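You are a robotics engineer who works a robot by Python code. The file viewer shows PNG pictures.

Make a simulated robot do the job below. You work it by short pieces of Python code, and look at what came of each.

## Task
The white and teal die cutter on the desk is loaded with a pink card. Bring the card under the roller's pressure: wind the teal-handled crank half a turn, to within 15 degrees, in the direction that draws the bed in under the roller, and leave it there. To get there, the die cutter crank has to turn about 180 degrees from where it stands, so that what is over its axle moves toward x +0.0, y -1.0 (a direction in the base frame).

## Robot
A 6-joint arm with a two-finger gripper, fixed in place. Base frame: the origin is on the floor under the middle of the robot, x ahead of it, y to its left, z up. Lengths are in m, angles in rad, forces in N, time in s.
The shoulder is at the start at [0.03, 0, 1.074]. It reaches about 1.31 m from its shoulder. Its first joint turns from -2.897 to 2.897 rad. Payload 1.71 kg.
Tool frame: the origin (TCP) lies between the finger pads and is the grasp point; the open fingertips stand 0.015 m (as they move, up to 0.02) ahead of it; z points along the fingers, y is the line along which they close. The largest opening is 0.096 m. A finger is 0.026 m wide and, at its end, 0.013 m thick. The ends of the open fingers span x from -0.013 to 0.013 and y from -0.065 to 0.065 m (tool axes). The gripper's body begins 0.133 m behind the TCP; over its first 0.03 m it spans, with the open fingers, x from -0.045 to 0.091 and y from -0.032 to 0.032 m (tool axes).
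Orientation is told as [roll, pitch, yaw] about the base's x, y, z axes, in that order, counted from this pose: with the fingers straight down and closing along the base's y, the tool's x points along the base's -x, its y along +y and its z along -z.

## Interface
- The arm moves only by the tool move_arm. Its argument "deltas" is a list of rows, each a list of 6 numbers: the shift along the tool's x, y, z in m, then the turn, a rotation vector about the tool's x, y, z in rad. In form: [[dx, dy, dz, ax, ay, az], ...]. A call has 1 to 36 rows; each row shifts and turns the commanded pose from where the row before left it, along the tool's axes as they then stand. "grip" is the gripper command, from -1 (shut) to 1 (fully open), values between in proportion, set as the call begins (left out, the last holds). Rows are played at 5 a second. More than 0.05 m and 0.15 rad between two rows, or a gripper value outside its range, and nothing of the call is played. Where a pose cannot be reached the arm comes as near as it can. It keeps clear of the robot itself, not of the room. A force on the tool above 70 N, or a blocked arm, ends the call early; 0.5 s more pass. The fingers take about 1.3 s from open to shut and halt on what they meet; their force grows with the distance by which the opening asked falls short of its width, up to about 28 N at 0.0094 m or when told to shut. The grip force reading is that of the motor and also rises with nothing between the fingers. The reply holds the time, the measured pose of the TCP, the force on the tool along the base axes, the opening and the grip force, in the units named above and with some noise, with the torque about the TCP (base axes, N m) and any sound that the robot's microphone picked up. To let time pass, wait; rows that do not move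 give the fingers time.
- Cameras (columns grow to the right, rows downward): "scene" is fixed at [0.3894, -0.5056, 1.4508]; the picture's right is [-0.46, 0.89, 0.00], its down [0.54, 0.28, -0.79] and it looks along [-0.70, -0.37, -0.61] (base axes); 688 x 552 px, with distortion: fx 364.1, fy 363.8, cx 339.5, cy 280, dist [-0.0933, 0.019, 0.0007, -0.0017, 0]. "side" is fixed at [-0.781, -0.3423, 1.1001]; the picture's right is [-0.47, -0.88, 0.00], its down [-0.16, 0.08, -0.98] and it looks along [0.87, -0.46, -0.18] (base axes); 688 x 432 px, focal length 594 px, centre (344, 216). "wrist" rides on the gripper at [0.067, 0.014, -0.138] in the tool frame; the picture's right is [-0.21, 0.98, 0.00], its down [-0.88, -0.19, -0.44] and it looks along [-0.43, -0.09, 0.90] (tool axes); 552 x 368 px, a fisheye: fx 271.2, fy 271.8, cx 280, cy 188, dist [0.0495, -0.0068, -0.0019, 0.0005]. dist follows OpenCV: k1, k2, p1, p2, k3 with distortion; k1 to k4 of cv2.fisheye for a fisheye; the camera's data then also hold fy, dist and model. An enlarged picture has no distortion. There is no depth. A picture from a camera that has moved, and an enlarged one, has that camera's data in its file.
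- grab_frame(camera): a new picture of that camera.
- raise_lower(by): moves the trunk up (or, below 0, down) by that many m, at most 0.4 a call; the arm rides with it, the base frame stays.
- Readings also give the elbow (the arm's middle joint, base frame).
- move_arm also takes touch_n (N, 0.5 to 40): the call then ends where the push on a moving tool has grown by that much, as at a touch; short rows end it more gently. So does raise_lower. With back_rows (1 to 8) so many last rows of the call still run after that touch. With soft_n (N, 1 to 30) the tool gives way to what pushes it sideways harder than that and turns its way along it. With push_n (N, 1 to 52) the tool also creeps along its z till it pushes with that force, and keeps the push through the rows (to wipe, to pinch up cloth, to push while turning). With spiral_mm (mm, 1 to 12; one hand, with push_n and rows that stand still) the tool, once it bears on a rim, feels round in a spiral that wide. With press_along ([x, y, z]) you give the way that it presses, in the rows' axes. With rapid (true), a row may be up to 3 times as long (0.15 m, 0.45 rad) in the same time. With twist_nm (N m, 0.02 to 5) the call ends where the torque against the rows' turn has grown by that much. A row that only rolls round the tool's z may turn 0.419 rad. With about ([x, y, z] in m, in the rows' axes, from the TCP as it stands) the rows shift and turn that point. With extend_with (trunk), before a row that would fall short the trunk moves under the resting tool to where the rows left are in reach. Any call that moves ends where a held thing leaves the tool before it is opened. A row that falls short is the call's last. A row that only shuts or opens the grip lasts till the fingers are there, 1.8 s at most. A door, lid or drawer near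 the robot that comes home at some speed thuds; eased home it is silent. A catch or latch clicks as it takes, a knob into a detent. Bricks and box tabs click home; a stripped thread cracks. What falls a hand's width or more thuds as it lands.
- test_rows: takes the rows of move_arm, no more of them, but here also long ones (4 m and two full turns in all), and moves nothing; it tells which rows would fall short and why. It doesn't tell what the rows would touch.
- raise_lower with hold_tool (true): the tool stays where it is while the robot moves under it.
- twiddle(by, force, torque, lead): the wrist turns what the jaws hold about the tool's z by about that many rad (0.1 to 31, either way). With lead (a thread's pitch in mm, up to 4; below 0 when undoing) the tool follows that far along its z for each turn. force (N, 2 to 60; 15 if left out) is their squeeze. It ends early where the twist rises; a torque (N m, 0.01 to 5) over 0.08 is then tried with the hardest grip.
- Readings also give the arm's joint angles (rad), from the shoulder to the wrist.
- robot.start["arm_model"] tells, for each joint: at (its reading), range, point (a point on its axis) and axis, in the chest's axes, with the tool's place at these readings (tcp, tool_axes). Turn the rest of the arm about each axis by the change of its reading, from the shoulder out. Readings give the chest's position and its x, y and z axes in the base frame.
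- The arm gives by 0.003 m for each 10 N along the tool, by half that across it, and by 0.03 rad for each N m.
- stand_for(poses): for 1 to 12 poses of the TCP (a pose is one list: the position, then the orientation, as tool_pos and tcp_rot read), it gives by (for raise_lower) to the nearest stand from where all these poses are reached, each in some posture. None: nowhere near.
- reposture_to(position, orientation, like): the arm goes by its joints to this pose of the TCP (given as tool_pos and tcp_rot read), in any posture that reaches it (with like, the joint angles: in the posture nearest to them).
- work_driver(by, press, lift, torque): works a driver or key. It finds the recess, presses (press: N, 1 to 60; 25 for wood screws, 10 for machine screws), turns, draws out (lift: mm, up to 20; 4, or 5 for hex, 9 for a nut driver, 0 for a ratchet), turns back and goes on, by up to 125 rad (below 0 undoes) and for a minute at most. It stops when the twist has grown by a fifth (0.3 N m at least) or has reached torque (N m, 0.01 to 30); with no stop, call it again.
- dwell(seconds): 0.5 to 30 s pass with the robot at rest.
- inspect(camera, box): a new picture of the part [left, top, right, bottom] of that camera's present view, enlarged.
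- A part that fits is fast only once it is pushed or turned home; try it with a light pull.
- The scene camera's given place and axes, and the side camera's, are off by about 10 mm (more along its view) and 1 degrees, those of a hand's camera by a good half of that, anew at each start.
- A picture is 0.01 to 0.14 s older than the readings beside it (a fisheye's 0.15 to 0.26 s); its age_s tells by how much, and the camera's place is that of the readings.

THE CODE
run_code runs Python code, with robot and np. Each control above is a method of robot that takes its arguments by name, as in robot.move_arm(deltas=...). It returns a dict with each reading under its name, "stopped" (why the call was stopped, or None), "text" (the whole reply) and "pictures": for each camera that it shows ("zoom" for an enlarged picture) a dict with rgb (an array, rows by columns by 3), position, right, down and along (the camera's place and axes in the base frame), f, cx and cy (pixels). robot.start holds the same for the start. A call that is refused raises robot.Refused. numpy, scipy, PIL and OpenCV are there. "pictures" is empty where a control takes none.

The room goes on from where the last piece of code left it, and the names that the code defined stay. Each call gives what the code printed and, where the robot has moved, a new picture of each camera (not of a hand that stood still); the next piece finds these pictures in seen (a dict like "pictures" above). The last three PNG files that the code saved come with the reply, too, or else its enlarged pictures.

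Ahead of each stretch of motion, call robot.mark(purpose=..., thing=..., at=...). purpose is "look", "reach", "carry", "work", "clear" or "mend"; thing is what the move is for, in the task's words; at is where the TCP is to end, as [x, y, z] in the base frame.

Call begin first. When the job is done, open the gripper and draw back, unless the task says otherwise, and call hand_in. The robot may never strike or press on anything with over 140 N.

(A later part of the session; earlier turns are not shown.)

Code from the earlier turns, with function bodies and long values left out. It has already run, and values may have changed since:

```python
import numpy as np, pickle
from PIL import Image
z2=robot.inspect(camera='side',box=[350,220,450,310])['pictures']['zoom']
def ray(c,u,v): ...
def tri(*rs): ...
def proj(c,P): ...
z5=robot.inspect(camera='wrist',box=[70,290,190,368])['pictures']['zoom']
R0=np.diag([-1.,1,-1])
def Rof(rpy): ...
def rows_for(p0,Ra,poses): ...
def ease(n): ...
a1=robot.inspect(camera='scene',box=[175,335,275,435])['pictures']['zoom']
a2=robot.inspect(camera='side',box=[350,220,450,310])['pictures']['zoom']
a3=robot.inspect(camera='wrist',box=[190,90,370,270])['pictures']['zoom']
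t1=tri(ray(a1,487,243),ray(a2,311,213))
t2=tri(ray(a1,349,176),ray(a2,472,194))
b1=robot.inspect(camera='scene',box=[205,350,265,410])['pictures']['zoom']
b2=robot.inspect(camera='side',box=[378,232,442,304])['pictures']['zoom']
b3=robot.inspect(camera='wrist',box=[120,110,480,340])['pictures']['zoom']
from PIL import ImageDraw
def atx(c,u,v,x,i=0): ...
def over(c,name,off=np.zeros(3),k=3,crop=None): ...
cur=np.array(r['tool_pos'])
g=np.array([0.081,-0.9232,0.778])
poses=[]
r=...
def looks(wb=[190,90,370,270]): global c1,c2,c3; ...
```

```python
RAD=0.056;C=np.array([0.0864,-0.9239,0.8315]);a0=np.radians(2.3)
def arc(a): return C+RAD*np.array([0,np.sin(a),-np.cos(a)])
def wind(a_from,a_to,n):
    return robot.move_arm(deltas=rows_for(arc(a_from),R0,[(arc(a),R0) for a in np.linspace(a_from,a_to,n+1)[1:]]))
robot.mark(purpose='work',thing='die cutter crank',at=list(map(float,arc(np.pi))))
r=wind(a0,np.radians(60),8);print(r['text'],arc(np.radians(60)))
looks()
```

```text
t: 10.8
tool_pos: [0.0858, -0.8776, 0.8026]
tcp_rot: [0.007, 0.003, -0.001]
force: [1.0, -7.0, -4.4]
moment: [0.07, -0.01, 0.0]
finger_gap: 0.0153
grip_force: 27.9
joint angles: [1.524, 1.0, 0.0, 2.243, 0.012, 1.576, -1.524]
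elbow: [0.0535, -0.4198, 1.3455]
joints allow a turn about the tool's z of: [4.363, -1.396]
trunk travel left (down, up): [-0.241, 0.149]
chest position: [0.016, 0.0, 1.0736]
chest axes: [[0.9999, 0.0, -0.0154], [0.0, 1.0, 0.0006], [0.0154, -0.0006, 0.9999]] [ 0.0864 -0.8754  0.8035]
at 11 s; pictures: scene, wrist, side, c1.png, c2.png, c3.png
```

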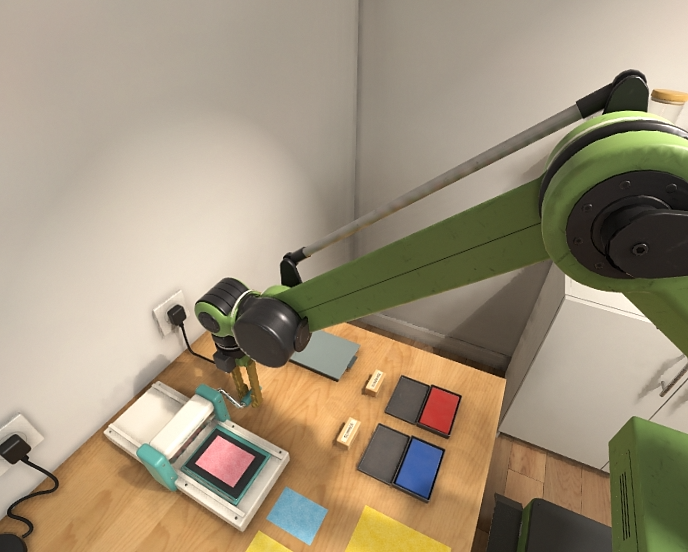

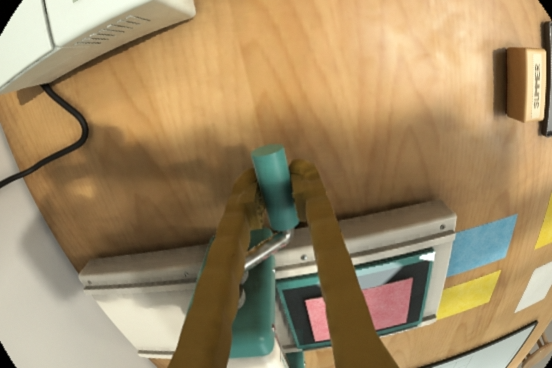

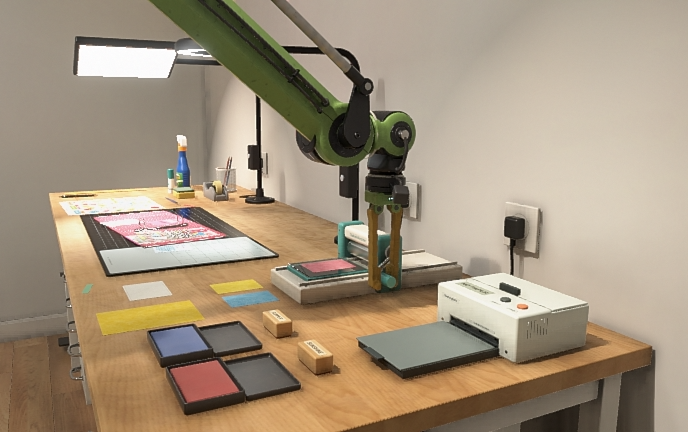

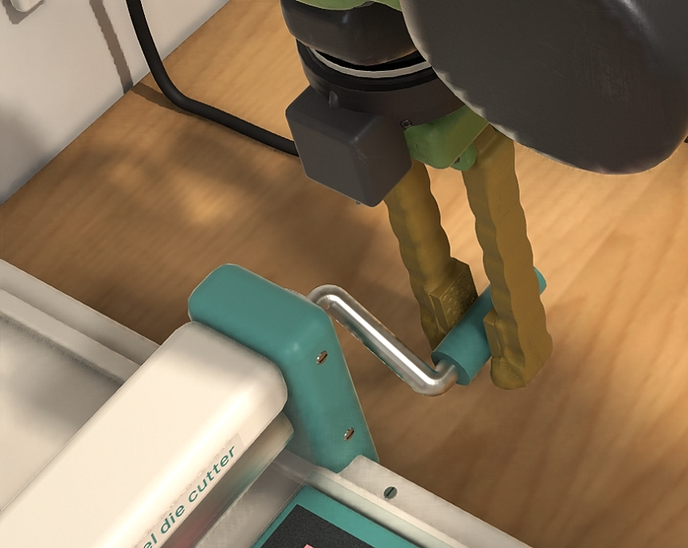

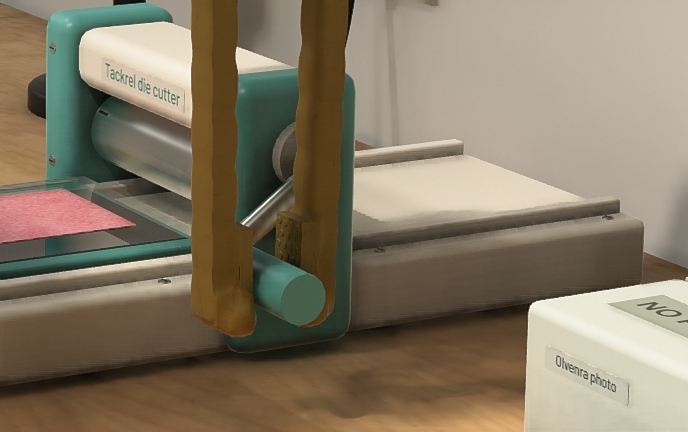

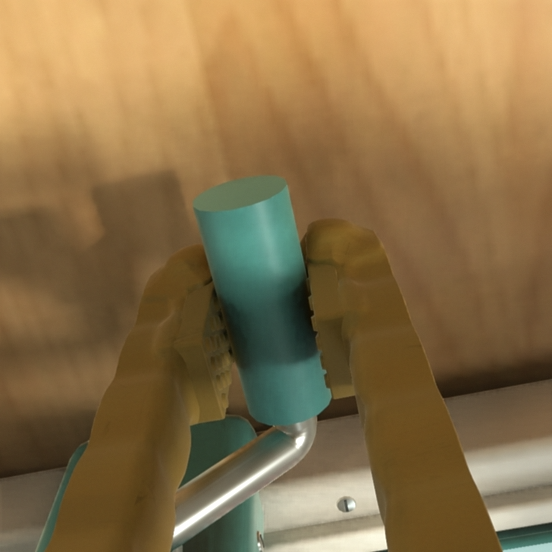

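```python
last=arc(np.radians(60))
RAD=0.055;C=np.array([0.0864,-0.9239,0.8312])
angs=np.radians(np.linspace(60,181.5,17)[1:])
robot.mark(purpose='work',thing='die cutter crank',at=list(map(float,arc(angs[-1]))))
r=robot.move_arm(deltas=rows_for(last,R0,[(arc(a),R0) for a in angs]));print(r['text'],arc(angs[-1]))
looks()
```

```text
t: 14.4
tool_pos: [0.0872, -0.923, 0.8891]
tcp_rot: [0.012, 0.003, -0.001]
force: [0.4, 8.4, 1.0]
moment: [0.22, 0.01, -0.02]
finger_gap: 0.0151
grip_force: 27.3
joint angles: [1.527, 0.984, 0.0, 2.039, 0.012, 1.581, -1.527]
elbow: [0.0486, -0.4156, 1.3534]
joints allow a turn about the tool's z of: [4.363, -1.396]
trunk travel left (down, up): [-0.241, 0.149]
chest position: [0.016, 0.0008, 1.0735]
chest axes: [[0.9999, 0.0, -0.0153], [0.0, 1.0, -0.0003], [0.0153, 0.0003, 0.9999]] [ 0.0864 -0.9253  0.8862]
at 14 s; pictures: scene, wrist, side, c1.png, c2.png, c3.png
```

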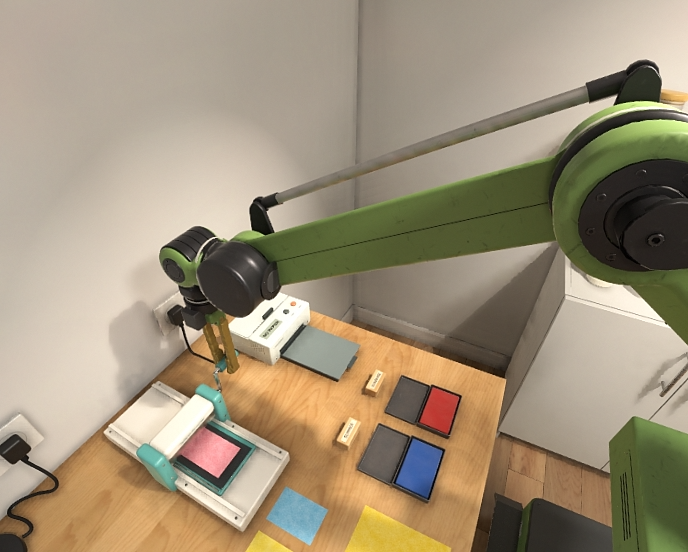

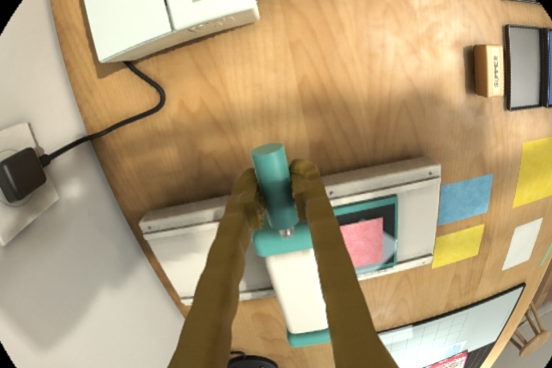

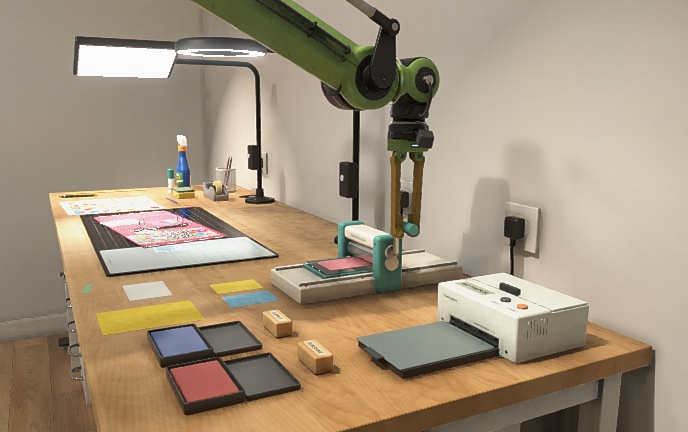

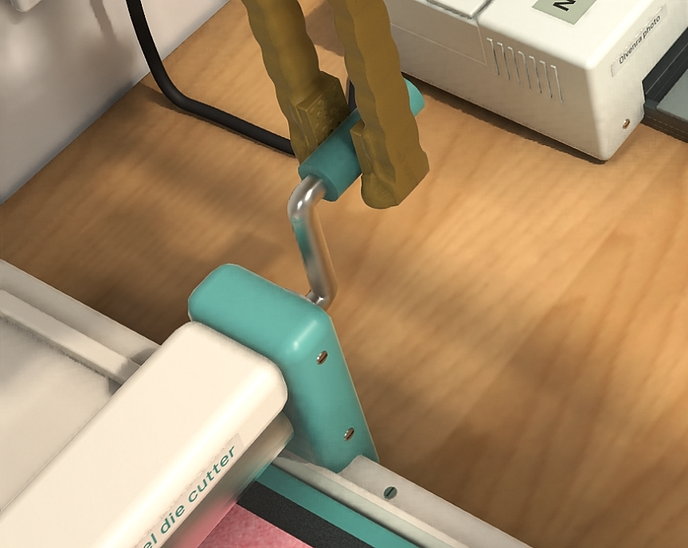

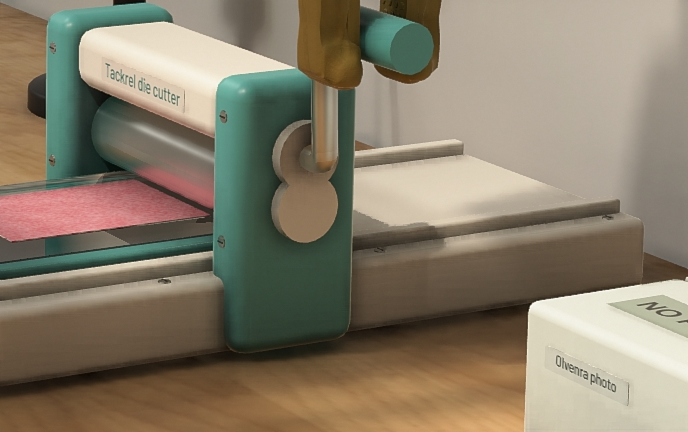

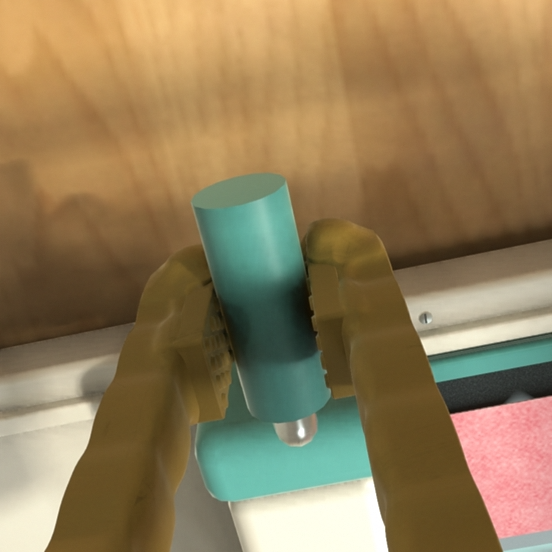

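```python
cur=np.array(r['tool_pos']);end=cur+np.array([-0.02,0.03,0.11])
robot.mark(purpose='clear',thing='die cutter crank',at=list(map(float,end)))
poses=[(cur,R0)]*3+[(cur+(end-cur)*np.array([s**3,s**3,s]),R0) for s in ease(6)]
r=robot.move_arm(deltas=rows_for(cur,R0,poses),grip=1);print(r['text'])
looks()
print('expected handle end at 180 deg',proj(c1,[0.0535,-0.9212,0.8890]),proj(c2,[0.0535,-0.9212,0.8890]))
```

```text
t: 18.6
tool_pos: [0.0668, -0.8966, 0.9979]
tcp_rot: [0.0, 0.003, 0.0]
force: [-0.3, 0.2, -0.3]
moment: [0.03, 0.01, 0.02]
finger_gap: 0.096
grip_force: 0.1
joint angles: [1.55, 0.822, 0.0, 1.93, 0.012, 1.573, -1.55]
elbow: [0.0351, -0.3645, 1.4129]
joints allow a turn about the tool's z of: [4.538, -1.396]
trunk travel left (down, up): [-0.241, 0.149]
chest position: [0.0161, 0.0003, 1.0735]
chest axes: [[0.9999, 0.0, -0.0154], [0.0, 1.0, 0.0002], [0.0154, -0.0002, 0.9999]]
expected handle end at 180 deg [405.6107  91.3003] [416.3925  48.6233]
at 19 s; pictures: scene, wrist, side, c1.png, c2.png, c3.png
```

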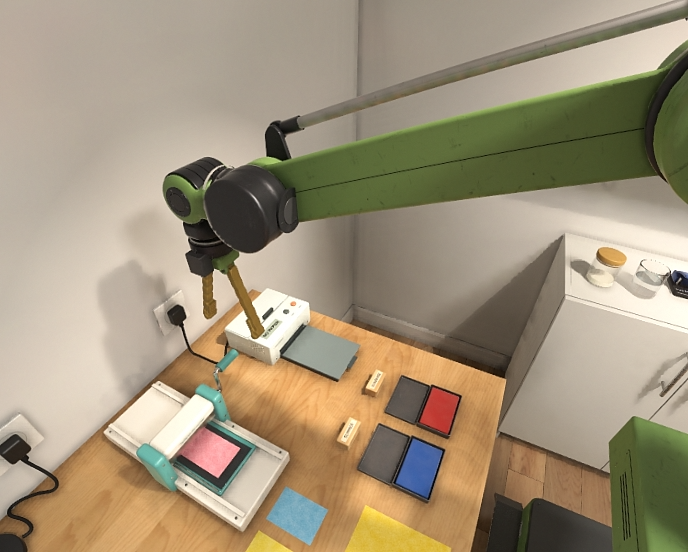

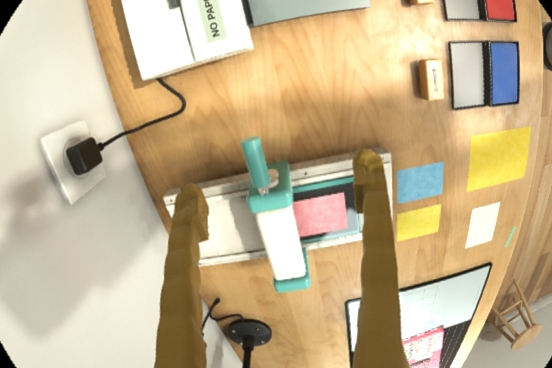

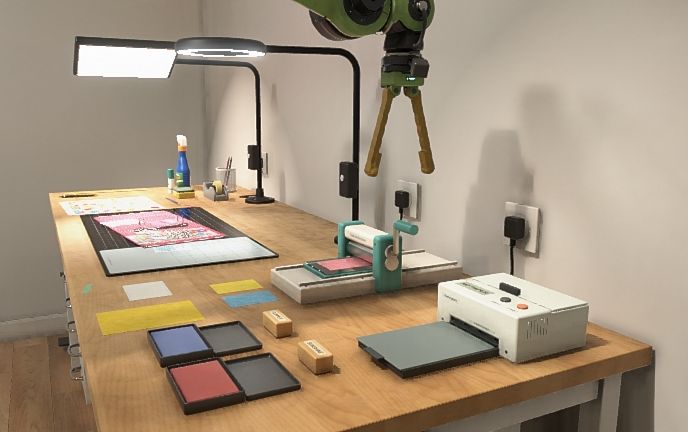

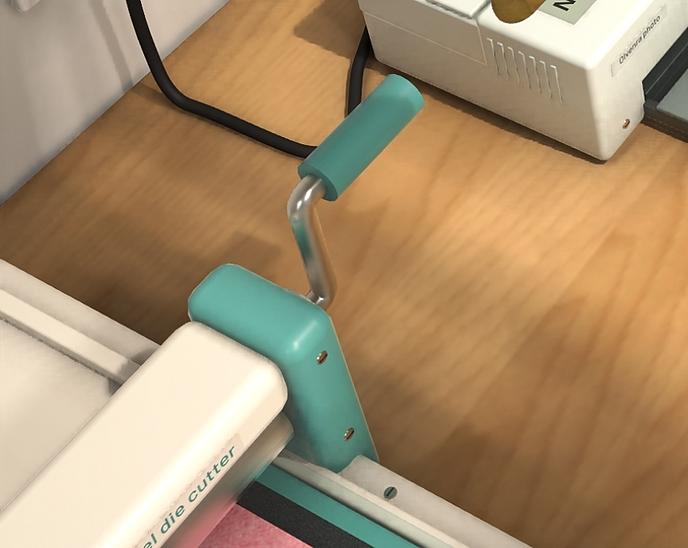

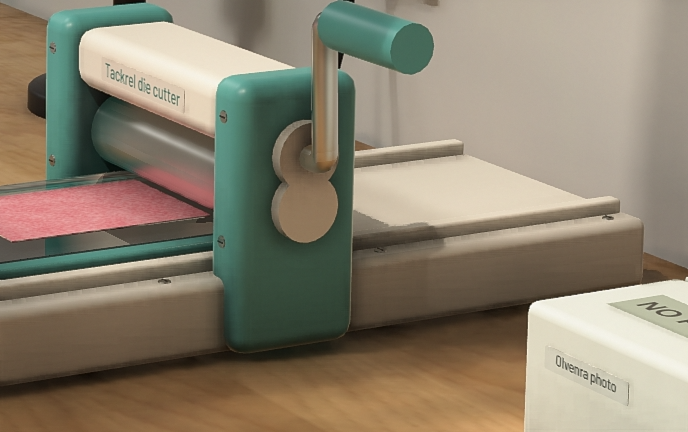

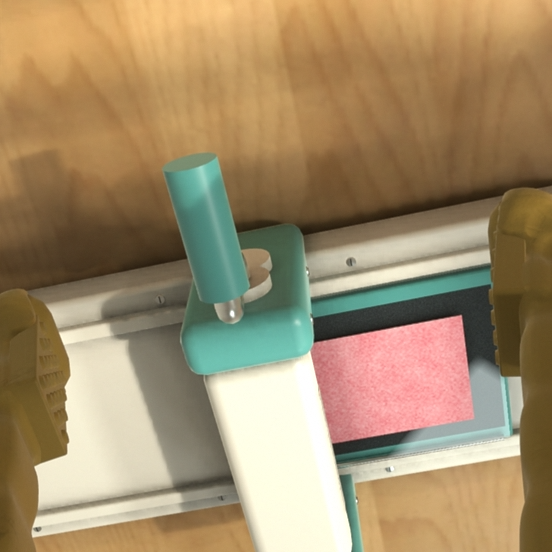

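Request:
hand_in()

```text
Handed in.
```

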